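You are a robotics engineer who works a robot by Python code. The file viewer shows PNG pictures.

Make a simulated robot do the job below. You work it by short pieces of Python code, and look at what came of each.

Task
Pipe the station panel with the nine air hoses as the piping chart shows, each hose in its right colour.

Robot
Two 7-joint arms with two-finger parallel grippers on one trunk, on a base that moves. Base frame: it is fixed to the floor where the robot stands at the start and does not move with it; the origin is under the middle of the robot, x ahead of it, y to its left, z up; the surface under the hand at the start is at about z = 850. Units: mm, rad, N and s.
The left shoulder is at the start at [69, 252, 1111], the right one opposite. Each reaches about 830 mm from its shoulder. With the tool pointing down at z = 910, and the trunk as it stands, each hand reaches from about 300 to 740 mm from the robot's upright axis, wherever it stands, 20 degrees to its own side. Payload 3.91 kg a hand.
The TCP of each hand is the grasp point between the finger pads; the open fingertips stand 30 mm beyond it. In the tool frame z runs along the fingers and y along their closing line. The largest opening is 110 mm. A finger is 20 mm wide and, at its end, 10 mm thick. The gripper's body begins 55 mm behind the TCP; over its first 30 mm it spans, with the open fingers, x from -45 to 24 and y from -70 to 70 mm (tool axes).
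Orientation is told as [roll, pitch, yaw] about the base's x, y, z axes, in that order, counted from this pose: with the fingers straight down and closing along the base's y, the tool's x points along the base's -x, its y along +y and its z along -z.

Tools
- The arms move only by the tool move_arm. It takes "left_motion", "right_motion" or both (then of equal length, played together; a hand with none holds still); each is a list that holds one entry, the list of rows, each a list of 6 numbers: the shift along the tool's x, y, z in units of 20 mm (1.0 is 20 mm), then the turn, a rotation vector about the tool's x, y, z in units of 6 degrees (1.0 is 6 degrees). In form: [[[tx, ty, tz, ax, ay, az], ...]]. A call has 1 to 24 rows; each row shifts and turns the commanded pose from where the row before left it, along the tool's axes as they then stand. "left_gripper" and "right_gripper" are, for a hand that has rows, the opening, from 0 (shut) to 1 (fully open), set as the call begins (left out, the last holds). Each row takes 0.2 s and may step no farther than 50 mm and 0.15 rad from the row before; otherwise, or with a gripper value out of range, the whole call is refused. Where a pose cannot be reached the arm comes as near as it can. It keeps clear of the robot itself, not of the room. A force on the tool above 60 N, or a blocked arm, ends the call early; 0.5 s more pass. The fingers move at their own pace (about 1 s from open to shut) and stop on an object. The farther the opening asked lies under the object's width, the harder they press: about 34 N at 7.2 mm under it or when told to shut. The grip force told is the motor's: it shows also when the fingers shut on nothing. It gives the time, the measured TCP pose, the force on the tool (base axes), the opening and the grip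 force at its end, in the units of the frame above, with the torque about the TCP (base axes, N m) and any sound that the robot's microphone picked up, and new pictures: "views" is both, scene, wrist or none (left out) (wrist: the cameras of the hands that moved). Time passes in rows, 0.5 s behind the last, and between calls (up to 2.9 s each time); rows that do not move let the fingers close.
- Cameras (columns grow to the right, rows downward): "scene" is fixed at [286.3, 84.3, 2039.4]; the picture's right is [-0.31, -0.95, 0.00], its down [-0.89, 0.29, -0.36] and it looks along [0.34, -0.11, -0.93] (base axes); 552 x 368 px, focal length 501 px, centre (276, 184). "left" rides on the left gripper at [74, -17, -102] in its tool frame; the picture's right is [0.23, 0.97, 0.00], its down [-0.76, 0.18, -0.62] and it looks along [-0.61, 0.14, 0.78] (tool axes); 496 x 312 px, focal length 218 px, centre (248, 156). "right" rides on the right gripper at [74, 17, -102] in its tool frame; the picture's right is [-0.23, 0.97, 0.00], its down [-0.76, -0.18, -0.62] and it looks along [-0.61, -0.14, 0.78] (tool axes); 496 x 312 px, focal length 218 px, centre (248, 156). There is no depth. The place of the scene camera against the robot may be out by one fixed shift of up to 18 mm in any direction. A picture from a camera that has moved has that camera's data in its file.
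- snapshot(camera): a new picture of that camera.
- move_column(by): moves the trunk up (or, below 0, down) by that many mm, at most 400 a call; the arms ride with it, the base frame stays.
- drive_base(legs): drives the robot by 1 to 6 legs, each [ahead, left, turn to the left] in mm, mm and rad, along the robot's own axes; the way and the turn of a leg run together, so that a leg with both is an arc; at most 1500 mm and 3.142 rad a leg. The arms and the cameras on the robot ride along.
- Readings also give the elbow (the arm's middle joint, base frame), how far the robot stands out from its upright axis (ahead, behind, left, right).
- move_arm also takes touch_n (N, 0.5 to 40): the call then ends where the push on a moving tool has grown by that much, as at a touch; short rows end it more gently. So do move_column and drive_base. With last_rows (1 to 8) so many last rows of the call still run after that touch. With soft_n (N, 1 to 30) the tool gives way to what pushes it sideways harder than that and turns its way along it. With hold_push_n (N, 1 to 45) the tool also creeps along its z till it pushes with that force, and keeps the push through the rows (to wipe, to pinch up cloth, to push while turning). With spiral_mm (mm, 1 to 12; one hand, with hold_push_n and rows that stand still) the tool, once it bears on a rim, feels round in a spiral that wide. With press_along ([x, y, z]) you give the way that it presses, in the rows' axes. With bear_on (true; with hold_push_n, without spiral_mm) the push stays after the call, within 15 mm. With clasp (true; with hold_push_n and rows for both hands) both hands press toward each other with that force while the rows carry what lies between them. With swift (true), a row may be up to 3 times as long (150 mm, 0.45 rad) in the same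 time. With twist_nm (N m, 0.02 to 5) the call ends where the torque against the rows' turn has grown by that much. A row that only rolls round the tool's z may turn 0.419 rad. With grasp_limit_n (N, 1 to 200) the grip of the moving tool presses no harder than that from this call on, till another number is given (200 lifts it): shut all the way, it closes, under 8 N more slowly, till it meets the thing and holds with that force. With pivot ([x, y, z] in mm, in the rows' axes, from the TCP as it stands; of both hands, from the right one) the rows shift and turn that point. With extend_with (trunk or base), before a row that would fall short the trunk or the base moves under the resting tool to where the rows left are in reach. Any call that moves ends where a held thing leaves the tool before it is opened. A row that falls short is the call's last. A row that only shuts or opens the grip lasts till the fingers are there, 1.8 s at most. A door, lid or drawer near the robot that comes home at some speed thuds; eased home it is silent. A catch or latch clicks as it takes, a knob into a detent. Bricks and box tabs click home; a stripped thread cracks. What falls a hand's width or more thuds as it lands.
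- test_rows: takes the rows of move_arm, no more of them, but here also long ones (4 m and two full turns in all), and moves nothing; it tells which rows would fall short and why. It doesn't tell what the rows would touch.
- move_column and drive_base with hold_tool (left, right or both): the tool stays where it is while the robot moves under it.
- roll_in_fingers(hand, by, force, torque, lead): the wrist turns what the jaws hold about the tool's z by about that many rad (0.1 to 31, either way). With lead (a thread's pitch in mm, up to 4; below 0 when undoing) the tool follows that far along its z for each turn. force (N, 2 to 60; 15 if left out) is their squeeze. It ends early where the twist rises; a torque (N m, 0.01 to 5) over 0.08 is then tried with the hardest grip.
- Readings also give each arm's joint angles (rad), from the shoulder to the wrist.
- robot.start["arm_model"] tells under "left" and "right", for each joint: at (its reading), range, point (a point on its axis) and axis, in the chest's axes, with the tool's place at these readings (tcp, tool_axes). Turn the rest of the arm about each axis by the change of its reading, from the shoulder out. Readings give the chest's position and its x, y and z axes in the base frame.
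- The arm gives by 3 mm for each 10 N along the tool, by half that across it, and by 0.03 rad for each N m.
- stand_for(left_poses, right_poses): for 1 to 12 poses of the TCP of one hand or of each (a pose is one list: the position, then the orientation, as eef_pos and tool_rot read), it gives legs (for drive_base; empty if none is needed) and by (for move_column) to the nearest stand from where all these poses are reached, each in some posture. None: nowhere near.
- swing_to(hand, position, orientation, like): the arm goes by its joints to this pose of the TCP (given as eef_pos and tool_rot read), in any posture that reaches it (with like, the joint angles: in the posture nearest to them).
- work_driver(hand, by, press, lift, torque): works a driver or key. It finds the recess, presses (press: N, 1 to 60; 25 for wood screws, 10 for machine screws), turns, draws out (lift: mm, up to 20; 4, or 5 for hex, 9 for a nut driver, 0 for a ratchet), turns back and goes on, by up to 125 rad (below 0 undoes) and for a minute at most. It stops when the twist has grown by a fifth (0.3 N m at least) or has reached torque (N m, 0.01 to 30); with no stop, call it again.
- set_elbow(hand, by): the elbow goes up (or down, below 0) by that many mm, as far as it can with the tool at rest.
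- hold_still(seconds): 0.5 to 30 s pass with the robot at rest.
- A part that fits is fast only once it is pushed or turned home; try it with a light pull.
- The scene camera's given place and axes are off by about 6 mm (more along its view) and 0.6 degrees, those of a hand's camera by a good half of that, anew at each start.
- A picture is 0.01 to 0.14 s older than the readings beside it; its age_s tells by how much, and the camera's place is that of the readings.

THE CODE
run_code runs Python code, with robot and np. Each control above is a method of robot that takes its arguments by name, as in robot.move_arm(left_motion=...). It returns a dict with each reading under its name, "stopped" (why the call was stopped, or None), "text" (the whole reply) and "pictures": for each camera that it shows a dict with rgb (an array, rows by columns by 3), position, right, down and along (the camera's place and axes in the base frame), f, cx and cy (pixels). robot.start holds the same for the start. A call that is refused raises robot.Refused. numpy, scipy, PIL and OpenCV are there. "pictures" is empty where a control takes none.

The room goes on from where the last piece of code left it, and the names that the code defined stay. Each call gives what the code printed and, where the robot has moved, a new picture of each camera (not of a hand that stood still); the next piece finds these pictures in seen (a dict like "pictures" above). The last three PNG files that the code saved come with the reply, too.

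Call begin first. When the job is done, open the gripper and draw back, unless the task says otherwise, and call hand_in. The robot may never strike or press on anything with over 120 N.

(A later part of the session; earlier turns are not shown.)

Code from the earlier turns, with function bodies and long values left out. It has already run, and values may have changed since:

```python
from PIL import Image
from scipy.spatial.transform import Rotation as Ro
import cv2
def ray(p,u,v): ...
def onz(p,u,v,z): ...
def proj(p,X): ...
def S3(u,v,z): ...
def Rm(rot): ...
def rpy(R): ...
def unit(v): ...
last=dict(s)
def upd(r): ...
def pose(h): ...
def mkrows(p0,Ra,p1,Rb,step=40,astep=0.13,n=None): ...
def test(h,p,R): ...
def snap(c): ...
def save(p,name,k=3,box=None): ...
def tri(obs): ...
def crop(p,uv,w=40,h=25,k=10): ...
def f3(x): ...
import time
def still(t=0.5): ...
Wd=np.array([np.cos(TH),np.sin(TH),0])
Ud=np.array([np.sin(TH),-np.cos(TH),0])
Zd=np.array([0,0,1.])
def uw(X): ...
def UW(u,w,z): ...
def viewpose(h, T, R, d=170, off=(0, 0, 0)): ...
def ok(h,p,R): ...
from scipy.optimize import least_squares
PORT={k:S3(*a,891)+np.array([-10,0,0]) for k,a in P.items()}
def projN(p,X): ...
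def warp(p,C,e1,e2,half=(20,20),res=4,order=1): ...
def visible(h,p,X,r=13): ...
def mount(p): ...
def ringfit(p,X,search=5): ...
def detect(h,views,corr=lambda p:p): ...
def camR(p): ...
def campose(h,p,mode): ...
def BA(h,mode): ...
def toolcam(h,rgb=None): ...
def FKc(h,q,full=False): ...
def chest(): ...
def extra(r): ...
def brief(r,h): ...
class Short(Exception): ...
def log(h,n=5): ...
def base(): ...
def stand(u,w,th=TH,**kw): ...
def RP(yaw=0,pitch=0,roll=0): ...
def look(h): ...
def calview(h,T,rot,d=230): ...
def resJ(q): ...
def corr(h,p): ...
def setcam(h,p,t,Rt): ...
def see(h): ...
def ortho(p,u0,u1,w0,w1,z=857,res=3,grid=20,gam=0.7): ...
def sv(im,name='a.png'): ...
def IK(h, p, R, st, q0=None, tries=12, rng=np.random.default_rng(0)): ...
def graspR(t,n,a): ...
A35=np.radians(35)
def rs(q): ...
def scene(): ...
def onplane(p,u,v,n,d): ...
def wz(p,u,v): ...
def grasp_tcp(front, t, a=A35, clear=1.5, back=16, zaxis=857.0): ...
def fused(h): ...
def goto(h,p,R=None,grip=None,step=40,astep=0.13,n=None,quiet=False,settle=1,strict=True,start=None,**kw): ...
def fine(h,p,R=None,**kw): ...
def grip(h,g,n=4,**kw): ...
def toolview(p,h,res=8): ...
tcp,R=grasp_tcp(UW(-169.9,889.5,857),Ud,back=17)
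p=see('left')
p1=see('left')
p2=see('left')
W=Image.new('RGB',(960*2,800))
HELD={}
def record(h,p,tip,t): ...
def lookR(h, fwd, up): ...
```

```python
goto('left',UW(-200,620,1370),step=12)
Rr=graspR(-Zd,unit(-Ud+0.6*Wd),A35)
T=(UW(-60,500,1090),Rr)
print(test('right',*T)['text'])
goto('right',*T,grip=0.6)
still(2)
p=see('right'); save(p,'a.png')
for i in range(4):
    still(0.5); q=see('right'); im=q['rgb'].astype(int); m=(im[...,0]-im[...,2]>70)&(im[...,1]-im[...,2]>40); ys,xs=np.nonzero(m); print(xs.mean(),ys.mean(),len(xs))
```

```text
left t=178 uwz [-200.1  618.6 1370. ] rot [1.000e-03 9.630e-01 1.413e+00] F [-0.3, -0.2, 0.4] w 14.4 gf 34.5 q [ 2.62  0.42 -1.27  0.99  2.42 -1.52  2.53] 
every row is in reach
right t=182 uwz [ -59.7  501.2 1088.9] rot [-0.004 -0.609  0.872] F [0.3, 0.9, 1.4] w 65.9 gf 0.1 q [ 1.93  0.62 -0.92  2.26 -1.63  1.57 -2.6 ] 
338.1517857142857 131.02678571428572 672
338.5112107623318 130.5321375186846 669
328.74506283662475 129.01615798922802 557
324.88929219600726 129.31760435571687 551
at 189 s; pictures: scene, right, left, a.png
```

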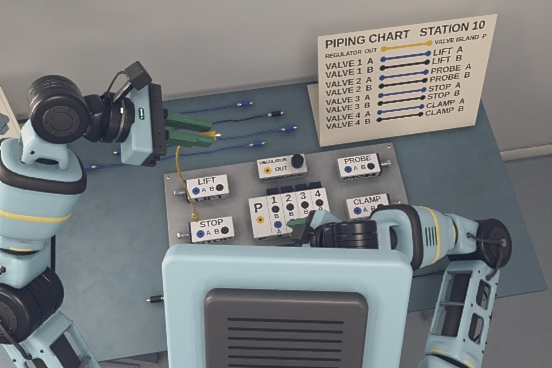

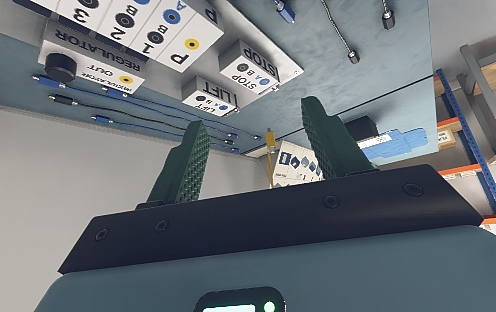

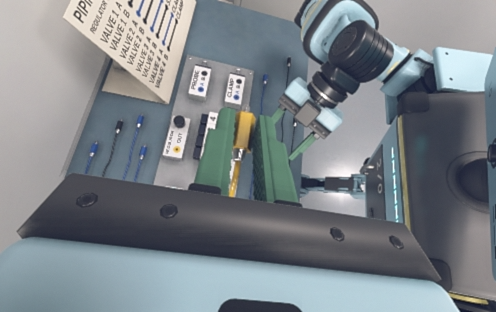

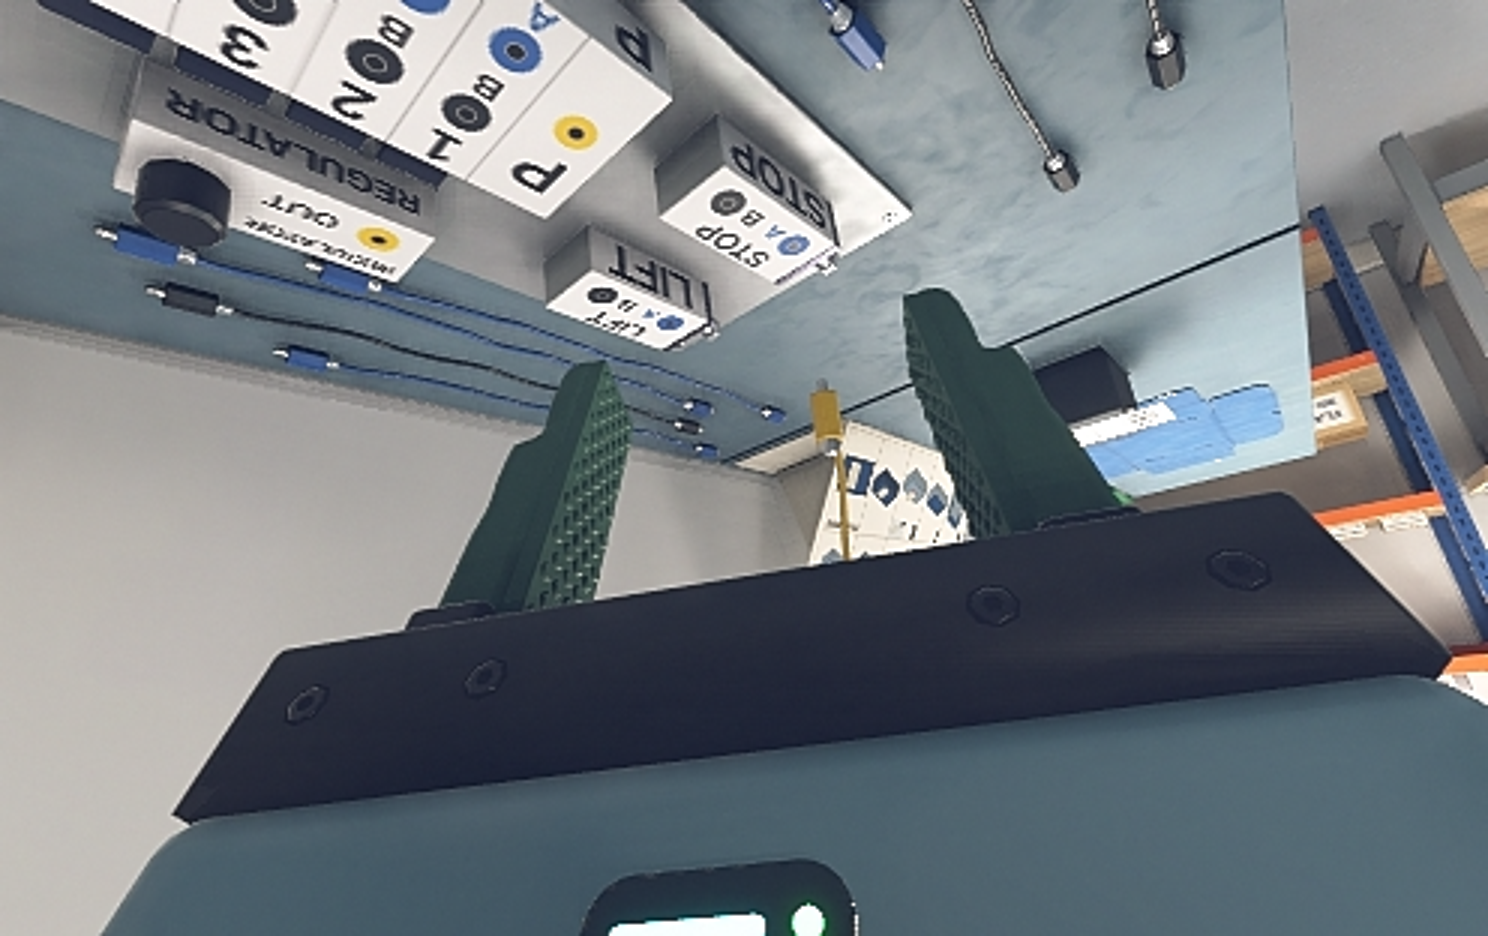

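```python
def ypix(q):
    im=q['rgb'].astype(int)[110:160,230:305]; m=(im[...,0]-im[...,2]>60)&(im[...,1]-im[...,2]>30)
    m=cv2.morphologyEx(m.astype(np.uint8),cv2.MORPH_OPEN,np.ones((4,4),np.uint8)); ys,xs=np.nonzero(m); return round(xs.mean()+230,1),round(ys.mean()+110,1)
t0=time.time()
for k in range(3):
    print(last['clock'],[ypix(robot.snapshot(camera='right')['pictures']['right']) for i in range(10)])
    still(8)
print(time.time()-t0,last['clock'])
```

```text
188.6 [(np.float64(271.1), np.float64(140.6)), (np.float64(271.2), np.float64(140.8)), (np.float64(271.2), np.float64(140.8)), (np.float64(271.1), np.float64(140.6)), (np.float64(271.1), np.float64(140.6)), (np.float64(271.0), np.float64(140.5)), (np.float64(271.1), np.float64(140.6)), (np.float64(271.1), np.float64(140.6)), (np.float64(271.1), np.float64(140.6)), (np.float64(271.1), np.float64(140.6))]
198.0 [(np.float64(263.7), np.float64(142.2)), (np.float64(263.7), np.float64(142.2)), (np.float64(263.7), np.float64(142.2)), (np.float64(263.6), np.float64(142.1)), (np.float64(263.7), np.float64(142.1)), (np.float64(263.7), np.float64(142.2)), (np.float64(263.7), np.float64(142.1)), (np.float64(263.7), np.float64(142.2)), (np.float64(263.6), np.float64(142.1)), (np.float64(263.7), np.float64(142.2))]
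206.0 [(np.float64(263.7), np.float64(142.2)), (np.float64(263.6), np.float64(142.1)), (np.float64(263.7), np.float64(142.2)), (np.float64(263.7), np.float64(142.2)), (np.float64(263.7), np.float64(142.2)), (np.float64(263.7), np.float64(142.2)), (np.float64(263.7), np.float64(142.2)), (np.float64(263.7), np.float64(142.2)), (np.float64(263.7), np.float64(142.2)), (np.float64(263.7), np.float64(142.2))]
34.942490339279175 214.0
at 214 s; pictures: scene
```

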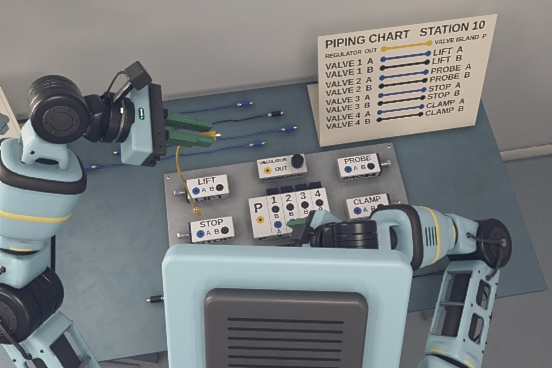

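```python
T=(UW(60,470,1120),graspR(-Zd,unit(-0.6*Ud+Wd),A35))
goto('right',*T,grip=0.6)
print(test('left',UW(-70,640,1380),pose('left')[1])['text'])
goto('left',UW(-70,640,1380),step=8)
still(8)
p=see('right'); sc=scene(); save(p,'a.png',2); save(sc,'b.png',6,(170,100,370,250))
```

```text
right t=215 uwz [  58.5  469.6 1120.6] rot [ 0.    -0.608  0.378] F [1.0, -1.0, -0.5] w 65.9 gf 0.0 q [ 2.01  0.93 -0.76  2.45 -1.51  1.73 -2.21] 
every row is in reach
left t=220 uwz [ -71.8  638.6 1380. ] rot [1.000e-03 9.650e-01 1.411e+00] F [-0.6, 0.2, 0.1] w 14.4 gf 33.7 q [ 2.65  0.02 -1.25  0.58  2.35 -1.5   2.48]
at 228 s; pictures: scene, right, left, a.png, b.png
```

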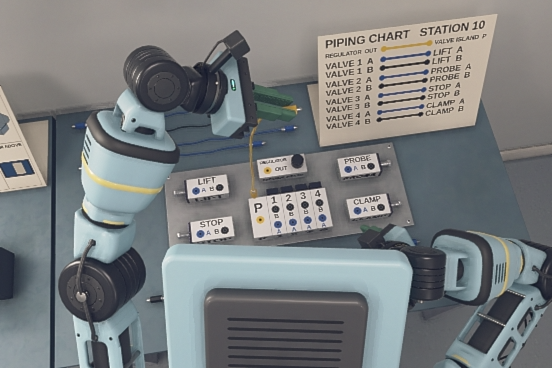

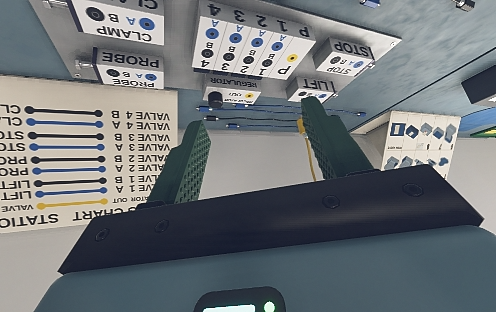

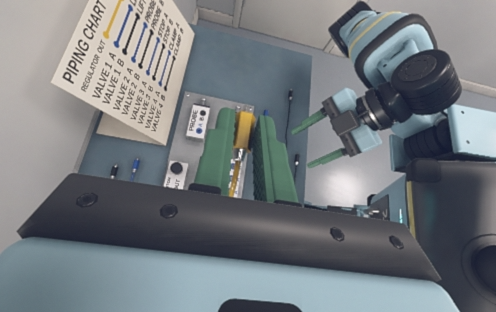

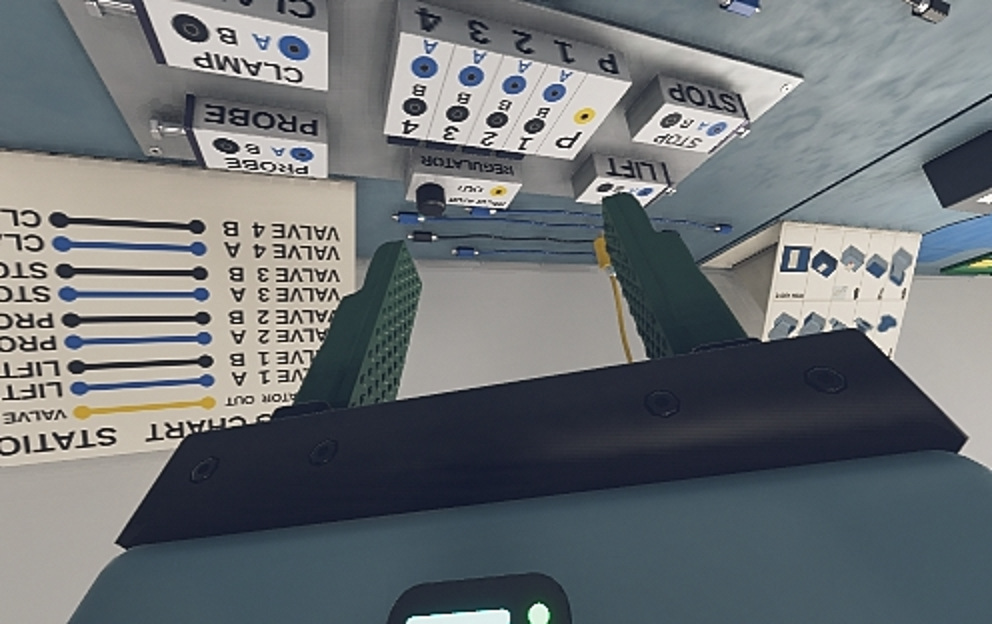

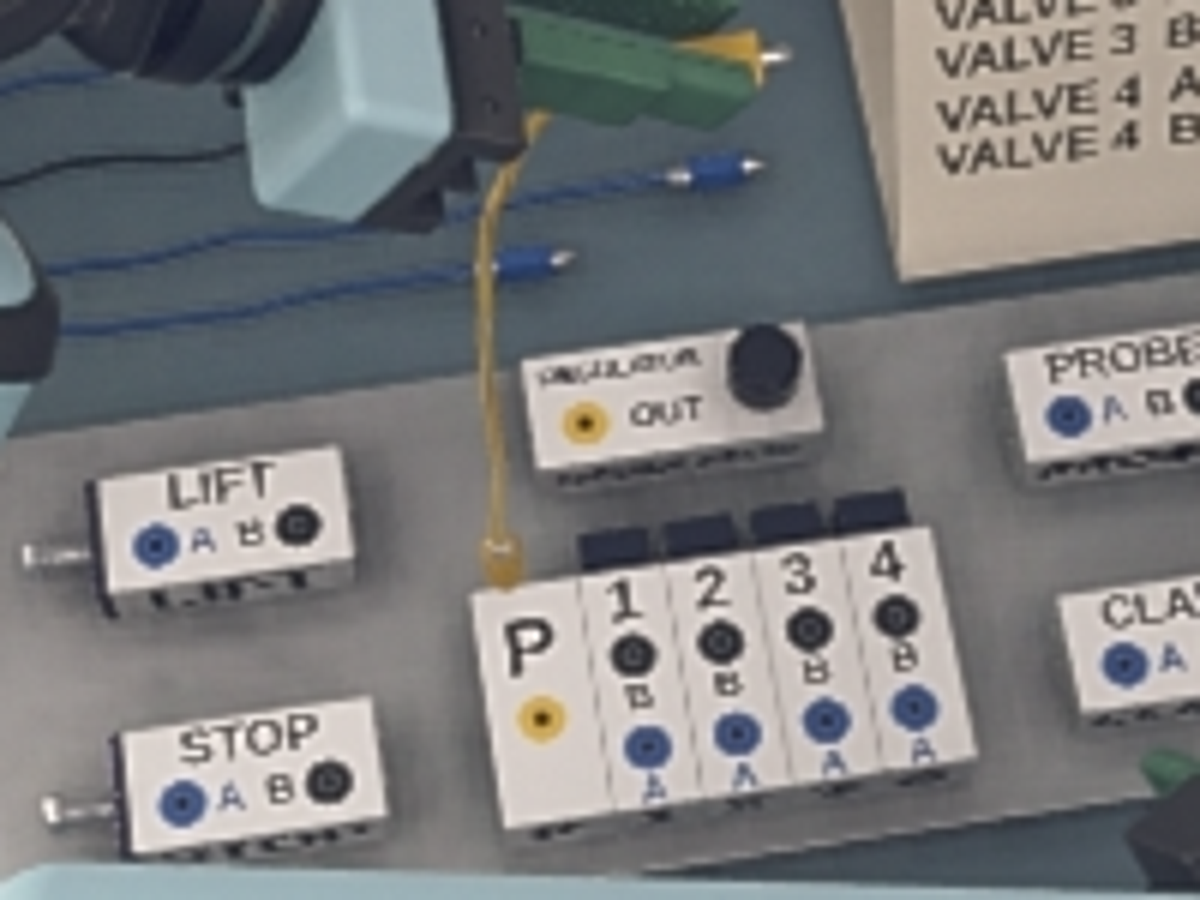

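```python
X,e=tri([(p,302,126),(sc,253.2,193.3)]); print(uw(X),e)
def azn(deg): # horizontal pointing direction; 0 = away from the robot, + = toward the left
    a=np.radians(deg); return np.cos(a)*Wd-np.sin(a)*Ud
def air_tcp(ctr,t,n,a=A35,n0=15,tfront=33.5):
    R=graspR(t,n,a); tt=np.array([np.sin(a),0,np.cos(a)]); nn=np.array([-np.cos(a),0,np.sin(a)])
    return np.array(ctr)-R@(tt*(tfront-13.25)+nn*n0),R
AV=[]
for az in (55,30,5):
    tcp,R=air_tcp(X,-Zd,azn(az)); tcp=tcp-azn(az)*45
    print(test('right',tcp,R)['text'])
    goto('right',tcp,R,grip=1); still(); AV.append(see('right'))
def strip(views,X,w=30,h=35,k=9):
    W=Image.new('RGB',(2*w*k*len(views),2*h*k)); offs=[]
    for i,p in enumerate(views):
        im,o=crop(p,proj(p,X),w,h,k); W.paste(im.point(lambda x:int(255*(x/255)**0.7)),(i*2*w*k,0)); offs.append(o)
    return W,offs
W,offs=strip(AV,X); W.save('a.png'); print(offs)
```

```text
[-116.3  640.1 1015.6] [array([ 0.5, -0.3]), array([ 0.2, -0.3])]
every row is in reach
right t=230 uwz [ -66.6  604.9 1035.3] rot [ 0.006 -0.61   0.8  ] F [0.1, 0.7, 0.4] w 110.1 gf 0.1 q [ 1.83  0.56 -1.01  1.96 -1.81  1.46 -2.82] 
every row is in reach
right t=231 uwz [ -88.   589.9 1036.1] rot [ 0.    -0.618  0.358] F [0.8, 0.2, -0.1] w 110.1 gf 0.0 q [ 1.89  0.46 -1.1   2.06 -2.06  1.64 -2.22] 
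every row is in reach
right t=233 uwz [-110.2  580.7 1035.1] rot [-0.002 -0.606 -0.07 ] F [-0.4, 0.2, 0.6] w 110.1 gf 0.0 q [ 2.05  0.3  -1.29  2.01 -2.1   1.81 -1.68] 
[(230, 112), (230, 110), (232, 112)]
at 234 s; pictures: scene, right, a.png
```

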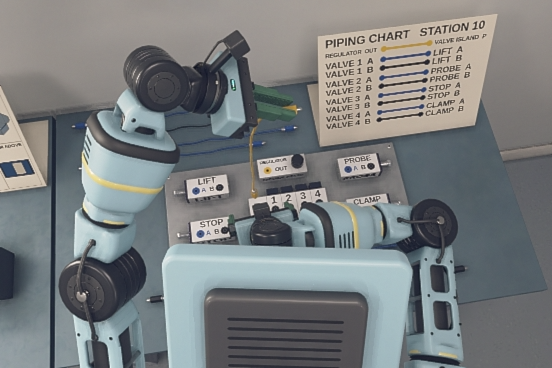

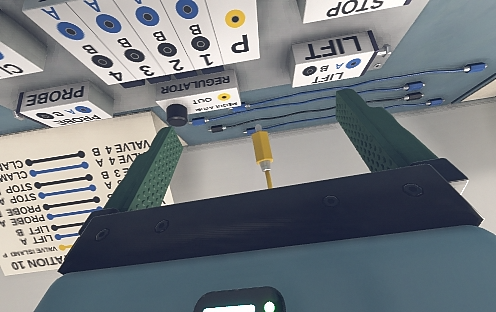

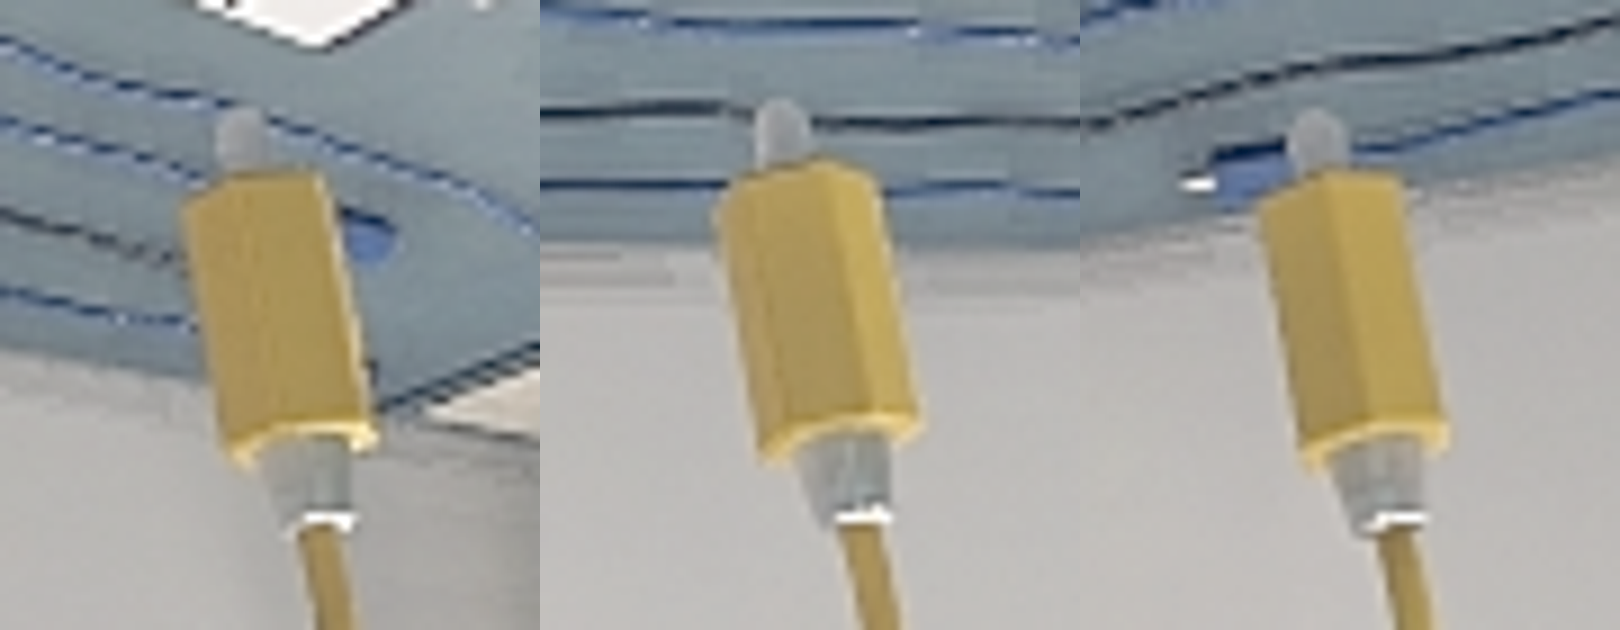

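```python
from scipy.optimize import minimize
USED=set()
def gmask(h,wid):
    # gripper mask for the present opening
    m=np.zeros((312,496),np.uint8); tc=toolcam(h)
    body={'right':[(0,312),(55,270),(90,212),(430,160),(488,222),(496,312)],'left':[(0,312),(15,232),(70,170),(405,217),(442,280),(496,312)]}[h]
    cv2.fillPoly(m,[np.array(body,np.int32)],1)
    for sg in (1,-1):
        for (z0,z1,th) in ((-55,8,19),(8,30,11.5)):
            pts=np.array([[x,sg*(wid/2+y),z] for x in (-10.5,10.5) for y in (0,th) for z in (z0,z1)])
            cv2.fillConvexPoly(m,cv2.convexHull(np.round(projN(tc,pts)).astype(np.int32)),1)
    return m
def refine(p,verbose=False):
    h=p['h']; m=gmask(h,p.get('wid',110)); ob=[]
    for k,X in PORT.items():
        if k in USED: continue
        d=X-p['position']
        if np.linalg.norm(d)>330 or d@p['along']<40 or -d[2]/np.linalg.norm(d)<0.35: continue
        a=np.linspace(0,2*np.pi,16); uv=projN(p,X+11*np.stack([np.cos(a),np.sin(a),0*a],-1))
        if uv.min()<1 or uv[:,0].max()>494 or uv[:,1].max()>310 or m[uv[:,1].astype(int),uv[:,0].astype(int)].any(): continue
        f=ringfit(p,X,3)
        if f and f[2]<0.35 and 9.1<f[1]<9.9 and np.linalg.norm(f[0]-X)<4: ob.append((X,proj(p,f[0]),k))
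    if not ob:
        if verbose: print('no rings')
        return p
    Xs=np.array([o[0] for o in ob]); uv=np.array([o[1] for o in ob])
    def mk(q): return setcam(h,p,p['tcp']+q[:3],Ro.from_rotvec(q[3:]).as_matrix()@p['R'])
    f=least_squares(lambda q:np.r_[((projN(mk(q),Xs)-uv)/0.1).ravel(),q[:3]/0.5,q[3:]/0.0012],np.zeros(6),loss='soft_l1',x_scale=[1,1,1,.003,.003,.003])
    if verbose: print('rings',len(ob),'shift',f.x[:3].round(2),f.x[3:].round(4),'res',np.abs(f.fun[:-6]).max().round(1)*0.1)
    return mk(f.x)
def see(h,ref=True,verbose=False):
    p=corr(h,look(h)); p['wid']=last[h+'_gripper_width']
    return refine(p,verbose) if ref else p
DIM=dict(L=26.5,Rc=8.1,S=9.7,rs=2.6,F=8.0,r1=5.0,r2=3.8)
def plugparts(front,Rp,D=None):
    D=D or DIM; e1,e2,t=Rp.T
    def ring(r,z,n):
        a=np.arange(n)*2*np.pi/n; return front+r*(np.cos(a)[:,None]*e1+np.sin(a)[:,None]*e2)+z*t
    body=np.r_[ring(D['Rc'],0,6),ring(D['Rc'],-D['L'],6)]
    rs=D['rs']; stem=np.r_[ring(rs,0,12),ring(rs,D['S']-rs,12),ring(rs*.87,D['S']-rs*.5,12),ring(rs*.5,D['S']-rs*.13,12),[front+D['S']*t]]
    fer=np.r_[ring(D['r1'],-D['L'],12),ring(D['r2'],-D['L']-D['F'],12)]
    return body,stem,fer
def hulls(p,front,Rp,D=None):
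    out=[]
    for pts in plugparts(front,Rp,D):
        uv=projN(p,pts); out.append(uv[cv2.convexHull(uv.astype(np.float32),returnPoints=False)[:,0]])
    return out
def inside(Hh,pts):
    e=np.roll(Hh,-1,0)-Hh; cr=e[None,:,0]*(pts[:,None,1]-Hh[None,:,1])-e[None,:,1]*(pts[:,None,0]-Hh[None,:,0])
    return (cr>0).all(1)|(cr<0).all(1)
def prep(p):
    if 'g' not in p:
        im=(p['rgb'].astype(np.float32)/255)**0.7*255; p['g']={}
        for sg in (0.6,1.6):
            b=cv2.GaussianBlur(im,(0,0),sg); gx=cv2.Sobel(b,cv2.CV_32F,1,0,ksize=1)/2; gy=cv2.Sobel(b,cv2.CV_32F,0,1,ksize=1)/2
            p['g'][sg]=np.concatenate([gx,gy],2)
        p['m']=gmask(p['h'],p.get('wid',110))
def bil(G,pts):
    x=np.clip(pts[:,0],0,G.shape[1]-1.01);y=np.clip(pts[:,1],0,G.shape[0]-1.01);i=x.astype(int);j=y.astype(int);a=(x-i)[:,None];b=(y-j)[:,None]
    return G[j,i]*(1-a)*(1-b)+G[j,i+1]*a*(1-b)+G[j+1,i]*(1-a)*b+G[j+1,i+1]*a*b
def score(p,front,Rp,sg,D=None,usemask=False):
    Hs=hulls(p,front,Rp,D); tot=0;wt=0
    for k,Hh in enumerate(Hs):
        e=np.roll(Hh,-1,0)-Hh; ln=np.linalg.norm(e,axis=1)+1e-9; m=10 if k==0 else 3
        fr=(np.arange(m)+.5)/m; pts=(Hh[:,None]+e[:,None]*fr[None,:,None]).reshape(-1,2)
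        nr=np.repeat(np.c_[e[:,1],-e[:,0]]/ln[:,None],m,0); w=np.repeat(ln/m,m)*(1 if k==0 else 0.6)
        if k>0: w=w*~inside(Hs[0],pts)
        if usemask: w=w*(1-p['m'][np.clip(pts[:,1].astype(int),0,311),np.clip(pts[:,0].astype(int),0,495)])
        g=bil(p['g'][sg],pts); d=np.linalg.norm(g[:,:3]*nr[:,:1]+g[:,3:]*nr[:,1:],axis=1)
        tot+=(w*np.sqrt(d+2)).sum(); wt+=w.sum()
    return tot/max(wt,1e-6)
def frameof(t,ref):
    t=unit(t); e1=unit(ref-t*(ref@t)); return np.stack([e1,np.cross(t,e1),t],1)
def fitplug(views,front,t,ref=None,rolls=(0,20,40),D=None,coarse=True):
    for p in views: prep(p)
    F0=frameof(t,Ud if ref is None else ref); front=np.array(front,float); best=None
    def mk(q):
        Rp=F0@Ro.from_rotvec([q[3]/15,q[4]/15,0]).as_matrix()@Ro.from_rotvec([0,0,q[5]/6]).as_matrix()
        return front-13*F0[:,2]+q[:3]+13*Rp[:,2],Rp
    for ro in rolls:
        q=np.array([0,0,0,0,0,np.radians(ro)*6])
        for sg,st in (((1.6,1.5),(0.6,0.6)) if coarse else ((0.6,0.6),)):
            f=minimize(lambda q:-sum(score(p,*mk(q),sg,D) for p in views),q,method='Nelder-Mead',options=dict(initial_simplex=np.r_[[q],q+st*np.eye(6)],xatol=0.03,fatol=1e-3,maxfev=500)); q=f.x
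        if best is None or f.fun<best.fun: best=f
    return (*mk(best.x),-best.fun/len(views))
def overlay(views,front,Rp,w=30,h=35,k=8):
    W=[]
    for p in views:
        im,o=crop(p,proj(p,front-13*Rp[:,2]),w,h,k); im=np.array(im.point(lambda x:int(255*(x/255)**0.65)))
        for Hh in hulls(p,front,Rp): cv2.polylines(im,[np.round(((Hh-o+.5)*k-.5)*16).astype(np.int32)],True,(255,0,0),1,cv2.LINE_AA,4)
        W.append(im)
    return np.hstack(W)
AV=[refine(p,True) for p in AV]
t0=time.time(); fr,Rp,sc_=fitplug(AV,X-13*Zd,-Zd); print(uw(fr),Rp.round(3),sc_,time.time()-t0)
def dimfit(q):
    D=dict(zip(DIM,q[:7])); return -sum(score(p,fr+q[7:],Rp,0.6,D) for p in AV)
q=np.r_[list(DIM.values()),0,0,0]; f=minimize(dimfit,q,method='Nelder-Mead',options=dict(initial_simplex=np.r_[[q],q+0.4*np.eye(10)],maxfev=1500)); print(f.x.round(2))
sv(overlay(AV,fr,Rp))
```

```text
rings 3 shift [-0.24 -0.18 -0.04] [ 0.0002  0.0006 -0.0001] res 0.04000000000000001
rings 5 shift [-0.33 -0.26  0.02] [0.     0.0002 0.0006] res 0.06999999999999999
rings 9 shift [-0.09  0.13  0.14] [ 0.0001 -0.0002  0.0003] res 0.04000000000000001
[-115.9  639.9 1002.3] [[-0.603 -0.796  0.051]
 [-0.797  0.603 -0.016]
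 [-0.018 -0.05  -0.999]] 4.935943745859852 1.7012038230895996
[22.8   7.97 10.18  3.28 10.08  4.59  3.26 -0.26  0.04  1.06]
at 234 s; pictures: a.png
```

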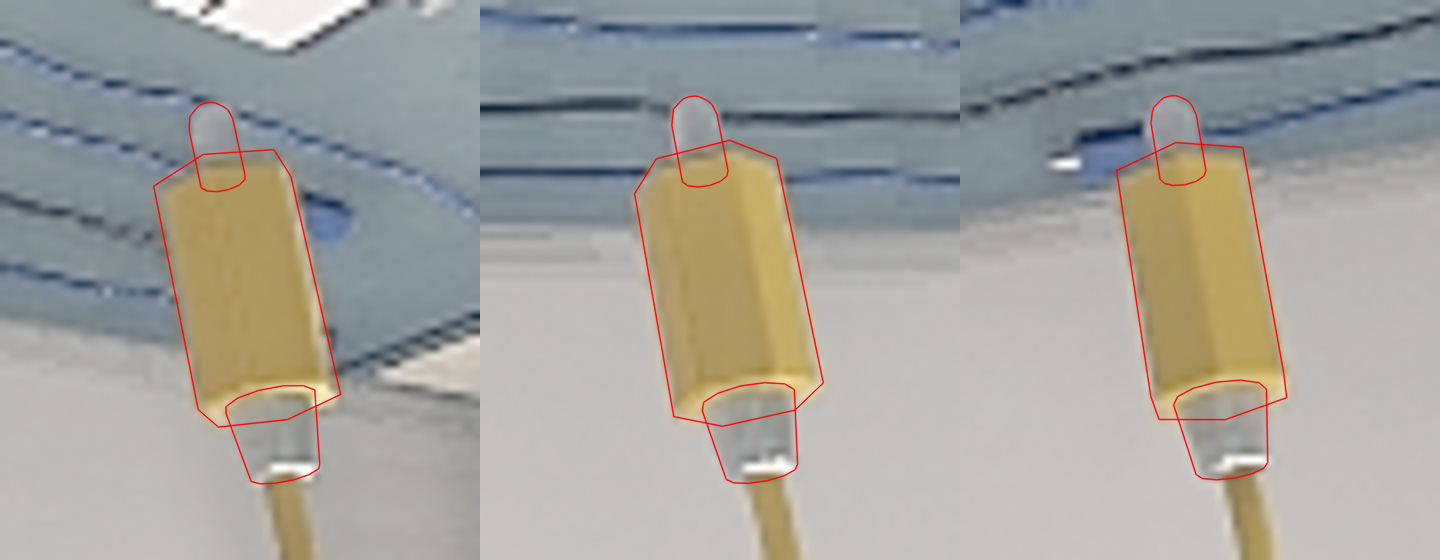

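```python
DIM.update(L=26.,Rc=8.0,S=10.,rs=2.8,F=8.2,r1=4.9,r2=3.6)
fr,Rp,sc_=fitplug(AV,fr,Rp[:,2],Rp[:,0],rolls=(0,)); print(uw(fr),Rp[:,2])
def corner_near(Rp,n):
    cs=[np.cos(a)*Rp[:,0]+np.sin(a)*Rp[:,1] for a in np.arange(6)*np.pi/3]; return max(cs,key=lambda c:c@n)
def azof(n): return np.degrees(np.arctan2(-n@Ud,n@Wd))
n=corner_near(Rp,azn(15)); print(azof(n))
tcp,R=air_tcp(fr-13.25*Rp[:,2],Rp[:,2],n)
fine('right',tcp-n*35,R,grip=0.3)
fine('right',tcp,R,step=10)
still(); pa=see('right',verbose=True); print(pa['tcp']-tcp)
grip('right',0,n=5); pb=see('right',verbose=True)
sv(overlay([pa,pb],fr,Rp,40,45))
```

```text
[-115.7  639.3 1002.6] [ 0.02281344 -0.02388574 -0.99945436]
1.329838885767771
right t=235 uwz [-116.9  589.7 1034.9] rot [-0.026 -0.641 -0.123] F [-0.2, -0.4, 0.2] w 32.9 gf 0.0 q [ 2.11  0.27 -1.37  1.96 -2.11  1.8  -1.61] 
right t=236 uwz [-115.3  623.6 1036.1] rot [-0.023 -0.638 -0.121] F [0.3, -0.1, -0.1] w 32.9 gf 0.1 q [ 2.16  0.28 -1.43  1.85 -2.09  1.68 -1.68] 
rings 5 shift [-0.53  0.41  0.18] [ 0.     -0.0002 -0.0001] res 0.08000000000000002
[-0.41524016 -0.55786473  0.8838962 ]
right t=238 uwz [-113.5  623.9 1036. ] rot [-0.021 -0.632 -0.125] F [-0.09, -0.08, 0.21] w 12.7 gf 33.7 q [ 2.16  0.28 -1.43  1.85 -2.08  1.68 -1.68] 
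rings 5 shift [-0.55  0.29  0.71] [-0.0002 -0.      0.0001] res 0.08000000000000002
at 238 s; pictures: scene, right, a.png
```

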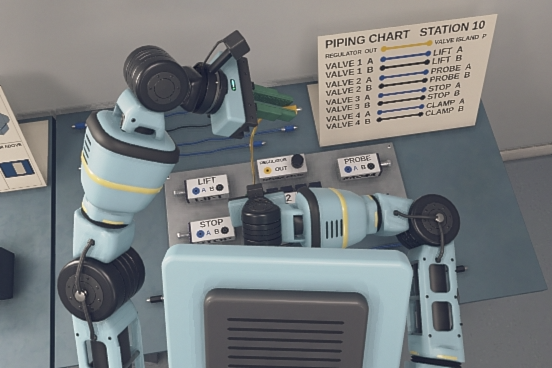

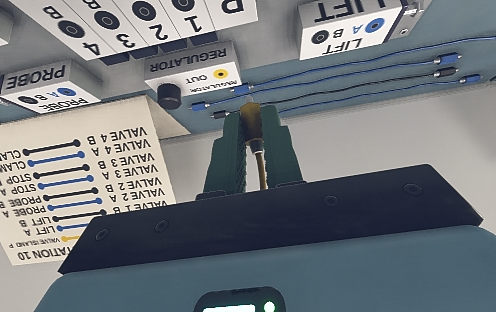

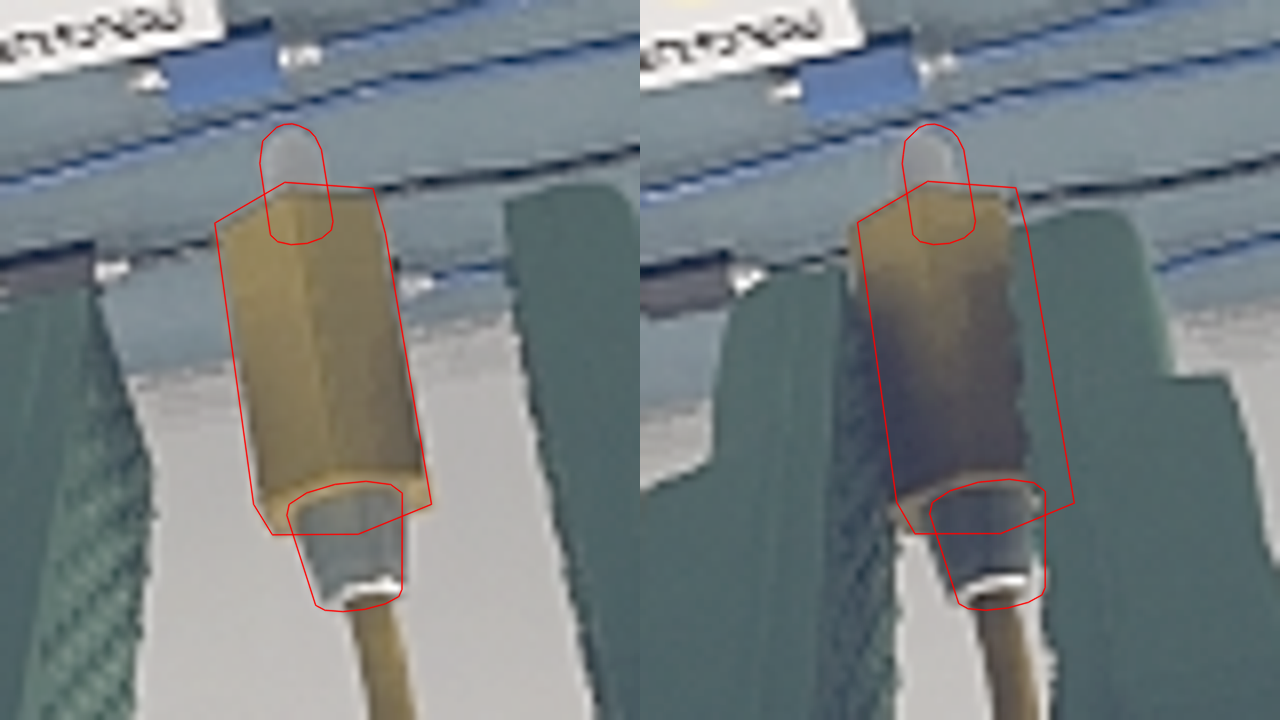

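```python
def record(h,p,front,Rp,center=True):
    f=p['R'].T@(front-p['tcp']); Q=p['R'].T@Rp
    if center:
        f[1]=YC[h]; t=Q[:,2].copy(); t[1]=0; Q=frameof(t,Q[:,0])
    HELD[h]=dict(front=f,Rp=Q,t=Q[:,2],tip=f+DIM['S']*Q[:,2]); print(h,'front',f.round(1),'a',np.degrees(np.arctan2(Q[0,2],Q[2,2])).round(1))
YC={'right':0.35,'left':0.2}
record('right',pb,fr,Rp)
record('left',p1,UW(-170.1,889.4,857),frameof(Ud,Wd))
def plugpose(h,tip,az,t=None):
    # TCP pose that puts the held plug's tip at 'tip', axis down, hand pointing along azimuth az
    H=HELD[h]; a=np.arctan2(H['t'][0],H['t'][2]); R=graspR(-Zd if t is None else t,azn(az),a)
    return np.array(tip,float)-R@H['tip'],R
def tipof(h,p=None):
    t,R=fused(h) if p is None else (p['tcp'],p['R']); return t+R@HELD[h]['tip']
goto('left',UW(-250,660,1220),step=15)
T=plugpose('left',UW(-270,680,1090),-25); print(test('left',*T)['text'])
goto('left',*T,astep=0.08)
save(scene(),'a.png',4,(100,50,400,290))
```

```text
right front [ 7.1  0.4 37.1] a 34.7
left front [ 1.4  0.2 39.1] a 34.7
left t=242 uwz [-251.1  661.  1220.3] rot [1.00e-03 9.62e-01 1.41e+00] F [0.8, -1.2, -0.5] w 14.4 gf 33.7 q [ 2.31  0.64 -1.25  1.29  2.33 -1.38  2.38] 
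every row is in reach
left t=249 uwz [-280.2  660.5 1133.2] rot [ 0.003 -0.605 -0.6  ] F [-1.0, 0.2, -0.2] w 14.4 gf 33.7 q [ 2.35  0.72 -1.36  1.79  1.48 -1.42  0.67]
at 249 s; pictures: scene, left, a.png
```

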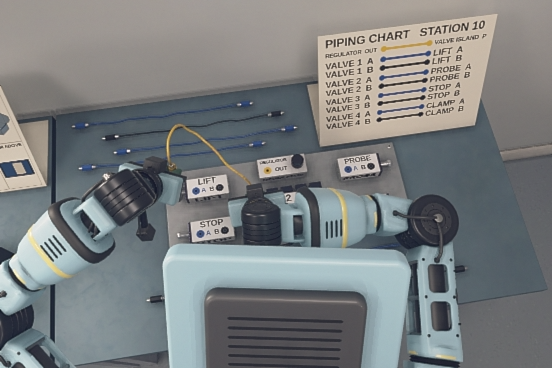

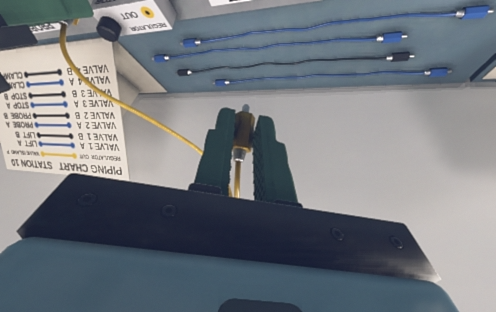

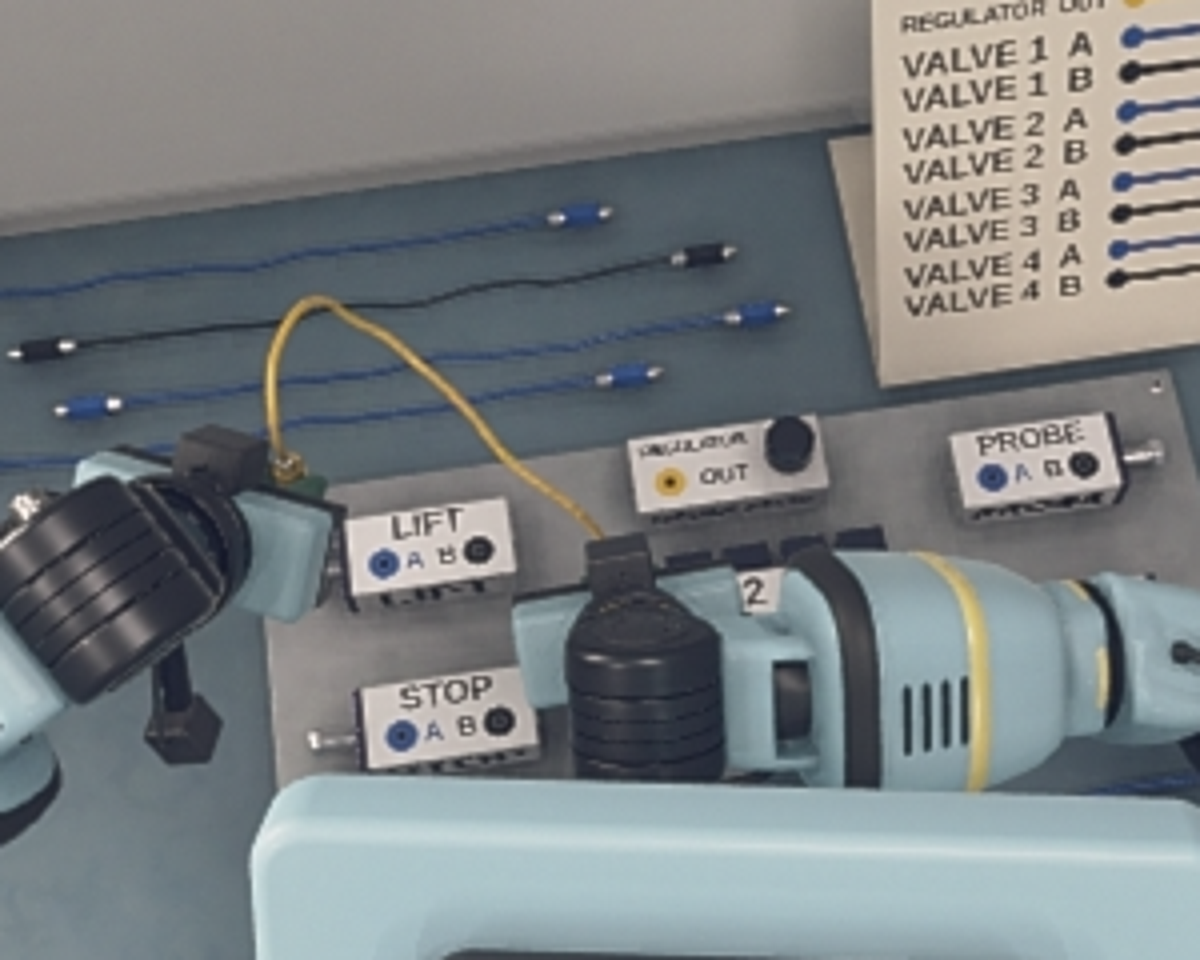

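```python
goto('left',*plugpose('left',UW(-265,720,1020),-25),step=25)
T=plugpose('right',PORT['reg']+[0,0,40],10); print(test('right',*T)['text'])
goto('right',*T,step=25)
def heldoverlay(p,h,port=None,w=40,hh=45,k=8):
    H=HELD[h]; fr=p['tcp']+p['R']@H['front']; Rp=p['R']@H['Rp']
    im,o=crop(p,proj(p,fr),w,hh,k); im=np.array(im.point(lambda x:int(255*(x/255)**0.7)))
    def pl(uv,c,closed=True): cv2.polylines(im,[np.round(((uv-o+.5)*k-.5)*16).astype(np.int32)],closed,c,1,cv2.LINE_AA,4)
    for Hh in hulls(p,fr,Rp): pl(Hh,(255,0,0))
    if port is not None:
        a=np.linspace(0,2*np.pi,40)
        for r in (3,9.5): pl(projN(p,PORT[port]+r*np.stack([np.cos(a),np.sin(a),0*a],-1)),(0,255,0))
    return im
def align(h,port,az,dz,tol=0.4,it=3):
    for i in range(it):
        p=see(h); e=tipof(h,p)-(PORT[port]+[0,0,dz])
        T=plugpose(h,PORT[port]+[0,0,dz],az); ang=np.linalg.norm(Ro.from_matrix(p['R'].T@T[1]).as_rotvec())
        if np.linalg.norm(e[:2])<tol and abs(e[2])<1.5 and ang<0.012: break
        goto(h,*T,start=(p['tcp'],p['R']),quiet=True,step=20)
    else: p=see(h); e=tipof(h,p)-(PORT[port]+[0,0,dz])
    print('tip error u,w,z',uw(e)); return p
p=align('right','reg',10,6); sv(heldoverlay(p,'right','reg'))
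```

```text
left t=250 uwz [-271.3  701.9 1061.2] rot [ 0.001 -0.605 -0.6  ] F [-0.6, -0.3, 0.3] w 14.4 gf 33.7 q [ 2.2   0.68 -1.42  1.73  1.35 -1.29  0.64] 
every row is in reach
right t=252 uwz [-70.2 726.  977.8] rot [-0.004 -0.61   0.013] F [-0.4, -0.8, -0.4] w 12.7 gf 34.5 q [ 2.05  0.38 -1.47  1.57 -2.12  1.35 -2.09] 
tip error u,w,z [-0.2 -0.2 -0.7]
at 253 s; pictures: scene, right, left, a.png
```

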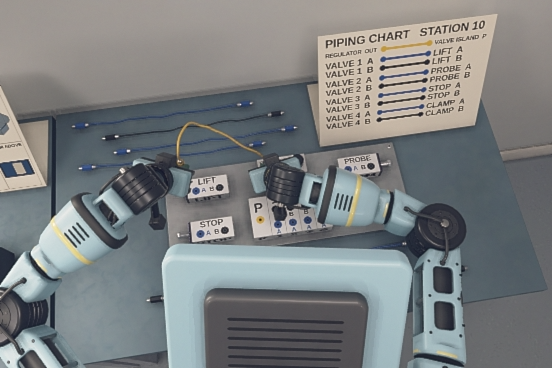

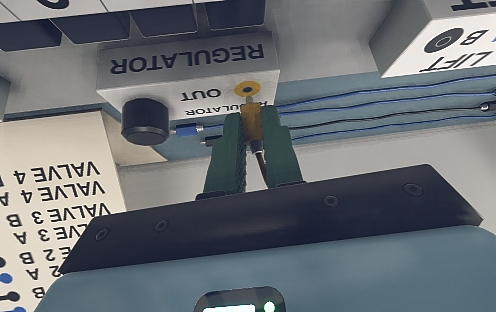

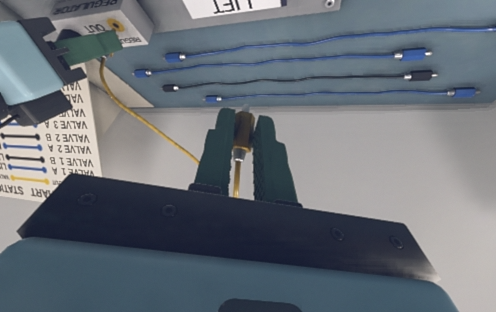

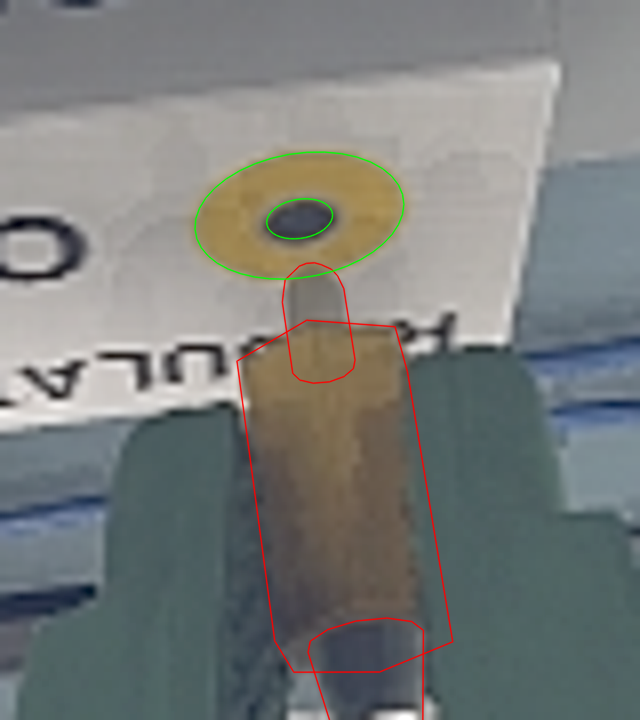

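```python
def down(h,d,n=None,**kw):
    t,R=pose(h); n=n or max(1,int(np.ceil(abs(d)/1.5))); v=R.T@np.array([0,0,-d/n])/20
    r=upd(robot.move_arm(**{h+'_motion':[[[float(x) for x in v]+[0.,0.,0.]]*n]},**kw)); ex=extra(r)
    r2=still(); p=see(h); print('tip',uw(tipof(h,p)),'F',last[h+'_mean force'],'T',last[h+'_ft_torque'],'w',last[h+'_gripper_width'],[e[:70] for e in ex+extra(r2)]); return p
p=down('right',16,touch_n=5); sv(heldoverlay(p,'right','reg'))
```

```text
tip [-72.9 740.7 888.4] F [-0.34, -0.24, -0.02] T [-0.03, 0.06, 0.01] w 12.7 ['stopped in row 10 (right hand): the force on the tool changed by as mu']
at 256 s; pictures: scene, right, a.png
```

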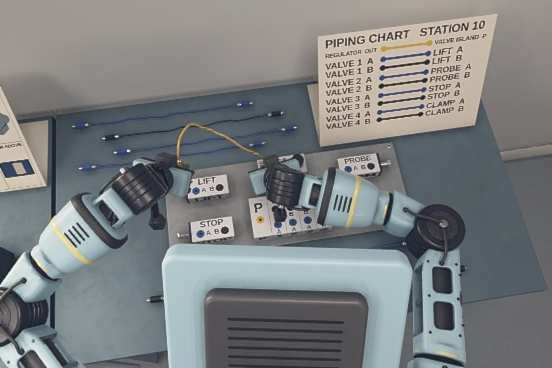

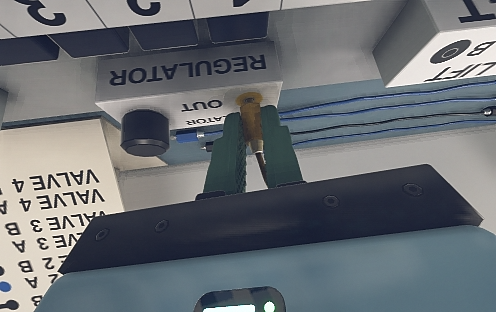

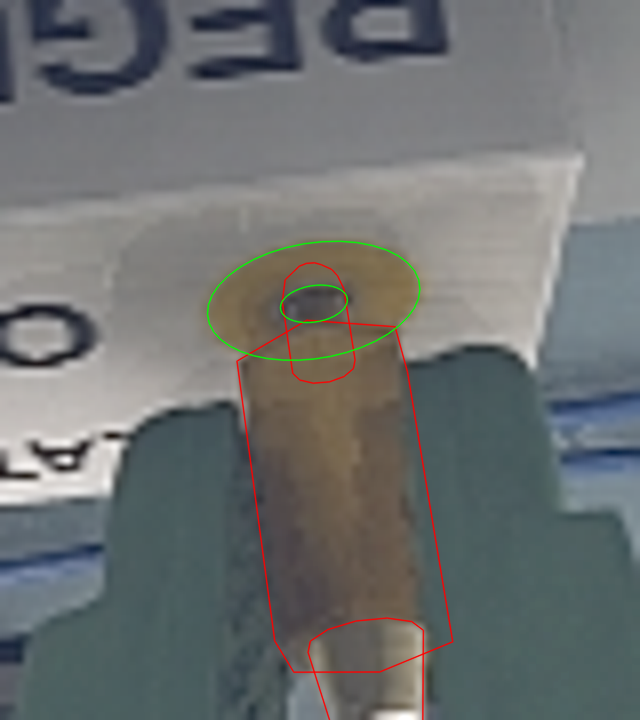

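```python
for i in range(5):
    p=down('right',2,n=3)
    if last['right_mean force'][2]>22: break
sv(heldoverlay(p,'right','reg'))
```

```text
tip [-72.6 740.6 888.6] F [0.14, -0.6, 2.45] T [0.01, -0.06, 0.04] w 12.7 []
tip [-73.1 741.  888.2] F [-0.76, -2.24, 5.46] T [-0.08, -0.02, -0.06] w 12.7 []
tip [-72.8 741.  887.7] F [-1.01, -2.69, 7.2] T [-0.14, -0.05, -0.04] w 12.7 []
tip [-72.9 741.  886.8] F [-0.33, -1.42, 9.42] T [-0.04, -0.14, -0.02] w 12.7 []
tip [-72.9 741.  886.1] F [-1.11, -2.44, 11.49] T [-0.11, -0.06, -0.04] w 12.7 []
at 262 s; pictures: scene, a.png
```

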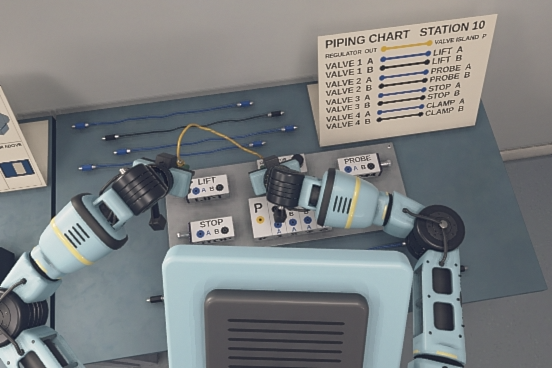

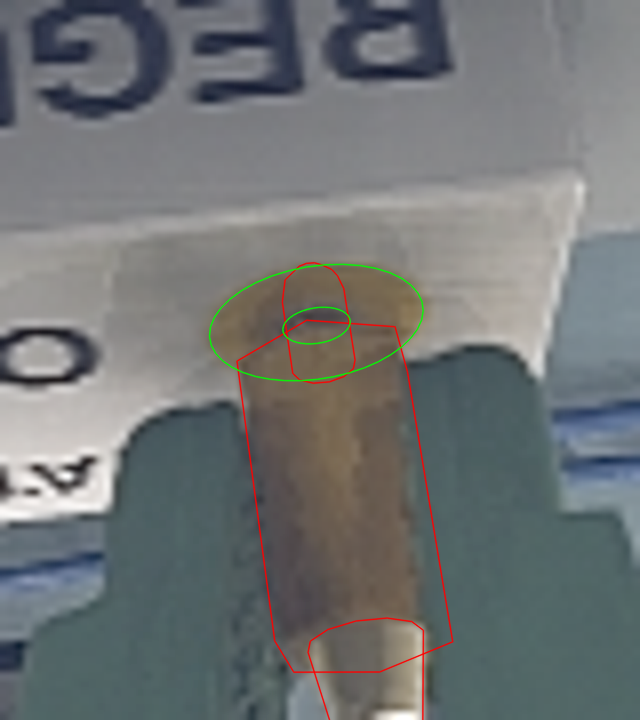

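```python
for i in range(8):
    p=down('right',2,n=3)
    if last['right_mean force'][2]>24: break
sv(heldoverlay(p,'right','reg'))
```

```text
tip [-73.  741.1 882.5] F [1.17, -2.75, 9.26] T [-0.13, -0.22, -0.02] w 12.7 ['heard: snap']
tip [-72.8 740.8 882.3] F [2.13, -1.57, 12.03] T [-0.1, -0.27, -0.02] w 12.7 []
tip [-72.7 740.9 882.2] F [2.13, -2.65, 14.82] T [-0.04, -0.28, -0.04] w 12.7 []
tip [-72.6 740.8 882.3] F [-0.23, -1.68, 17.15] T [-0.08, -0.32, -0.03] w 12.7 []
tip [-72.6 740.8 882.2] F [1.58, -3.0, 19.96] T [-0.09, -0.33, -0.05] w 12.7 []
tip [-72.9 740.9 882.1] F [1.5, -3.1, 23.06] T [-0.09, -0.34, -0.05] w 12.7 []
tip [-72.5 740.6 882.3] F [1.03, -3.36, 26.13] T [-0.09, -0.36, -0.05] w 12.7 []
at 271 s; pictures: scene, right, a.png
```

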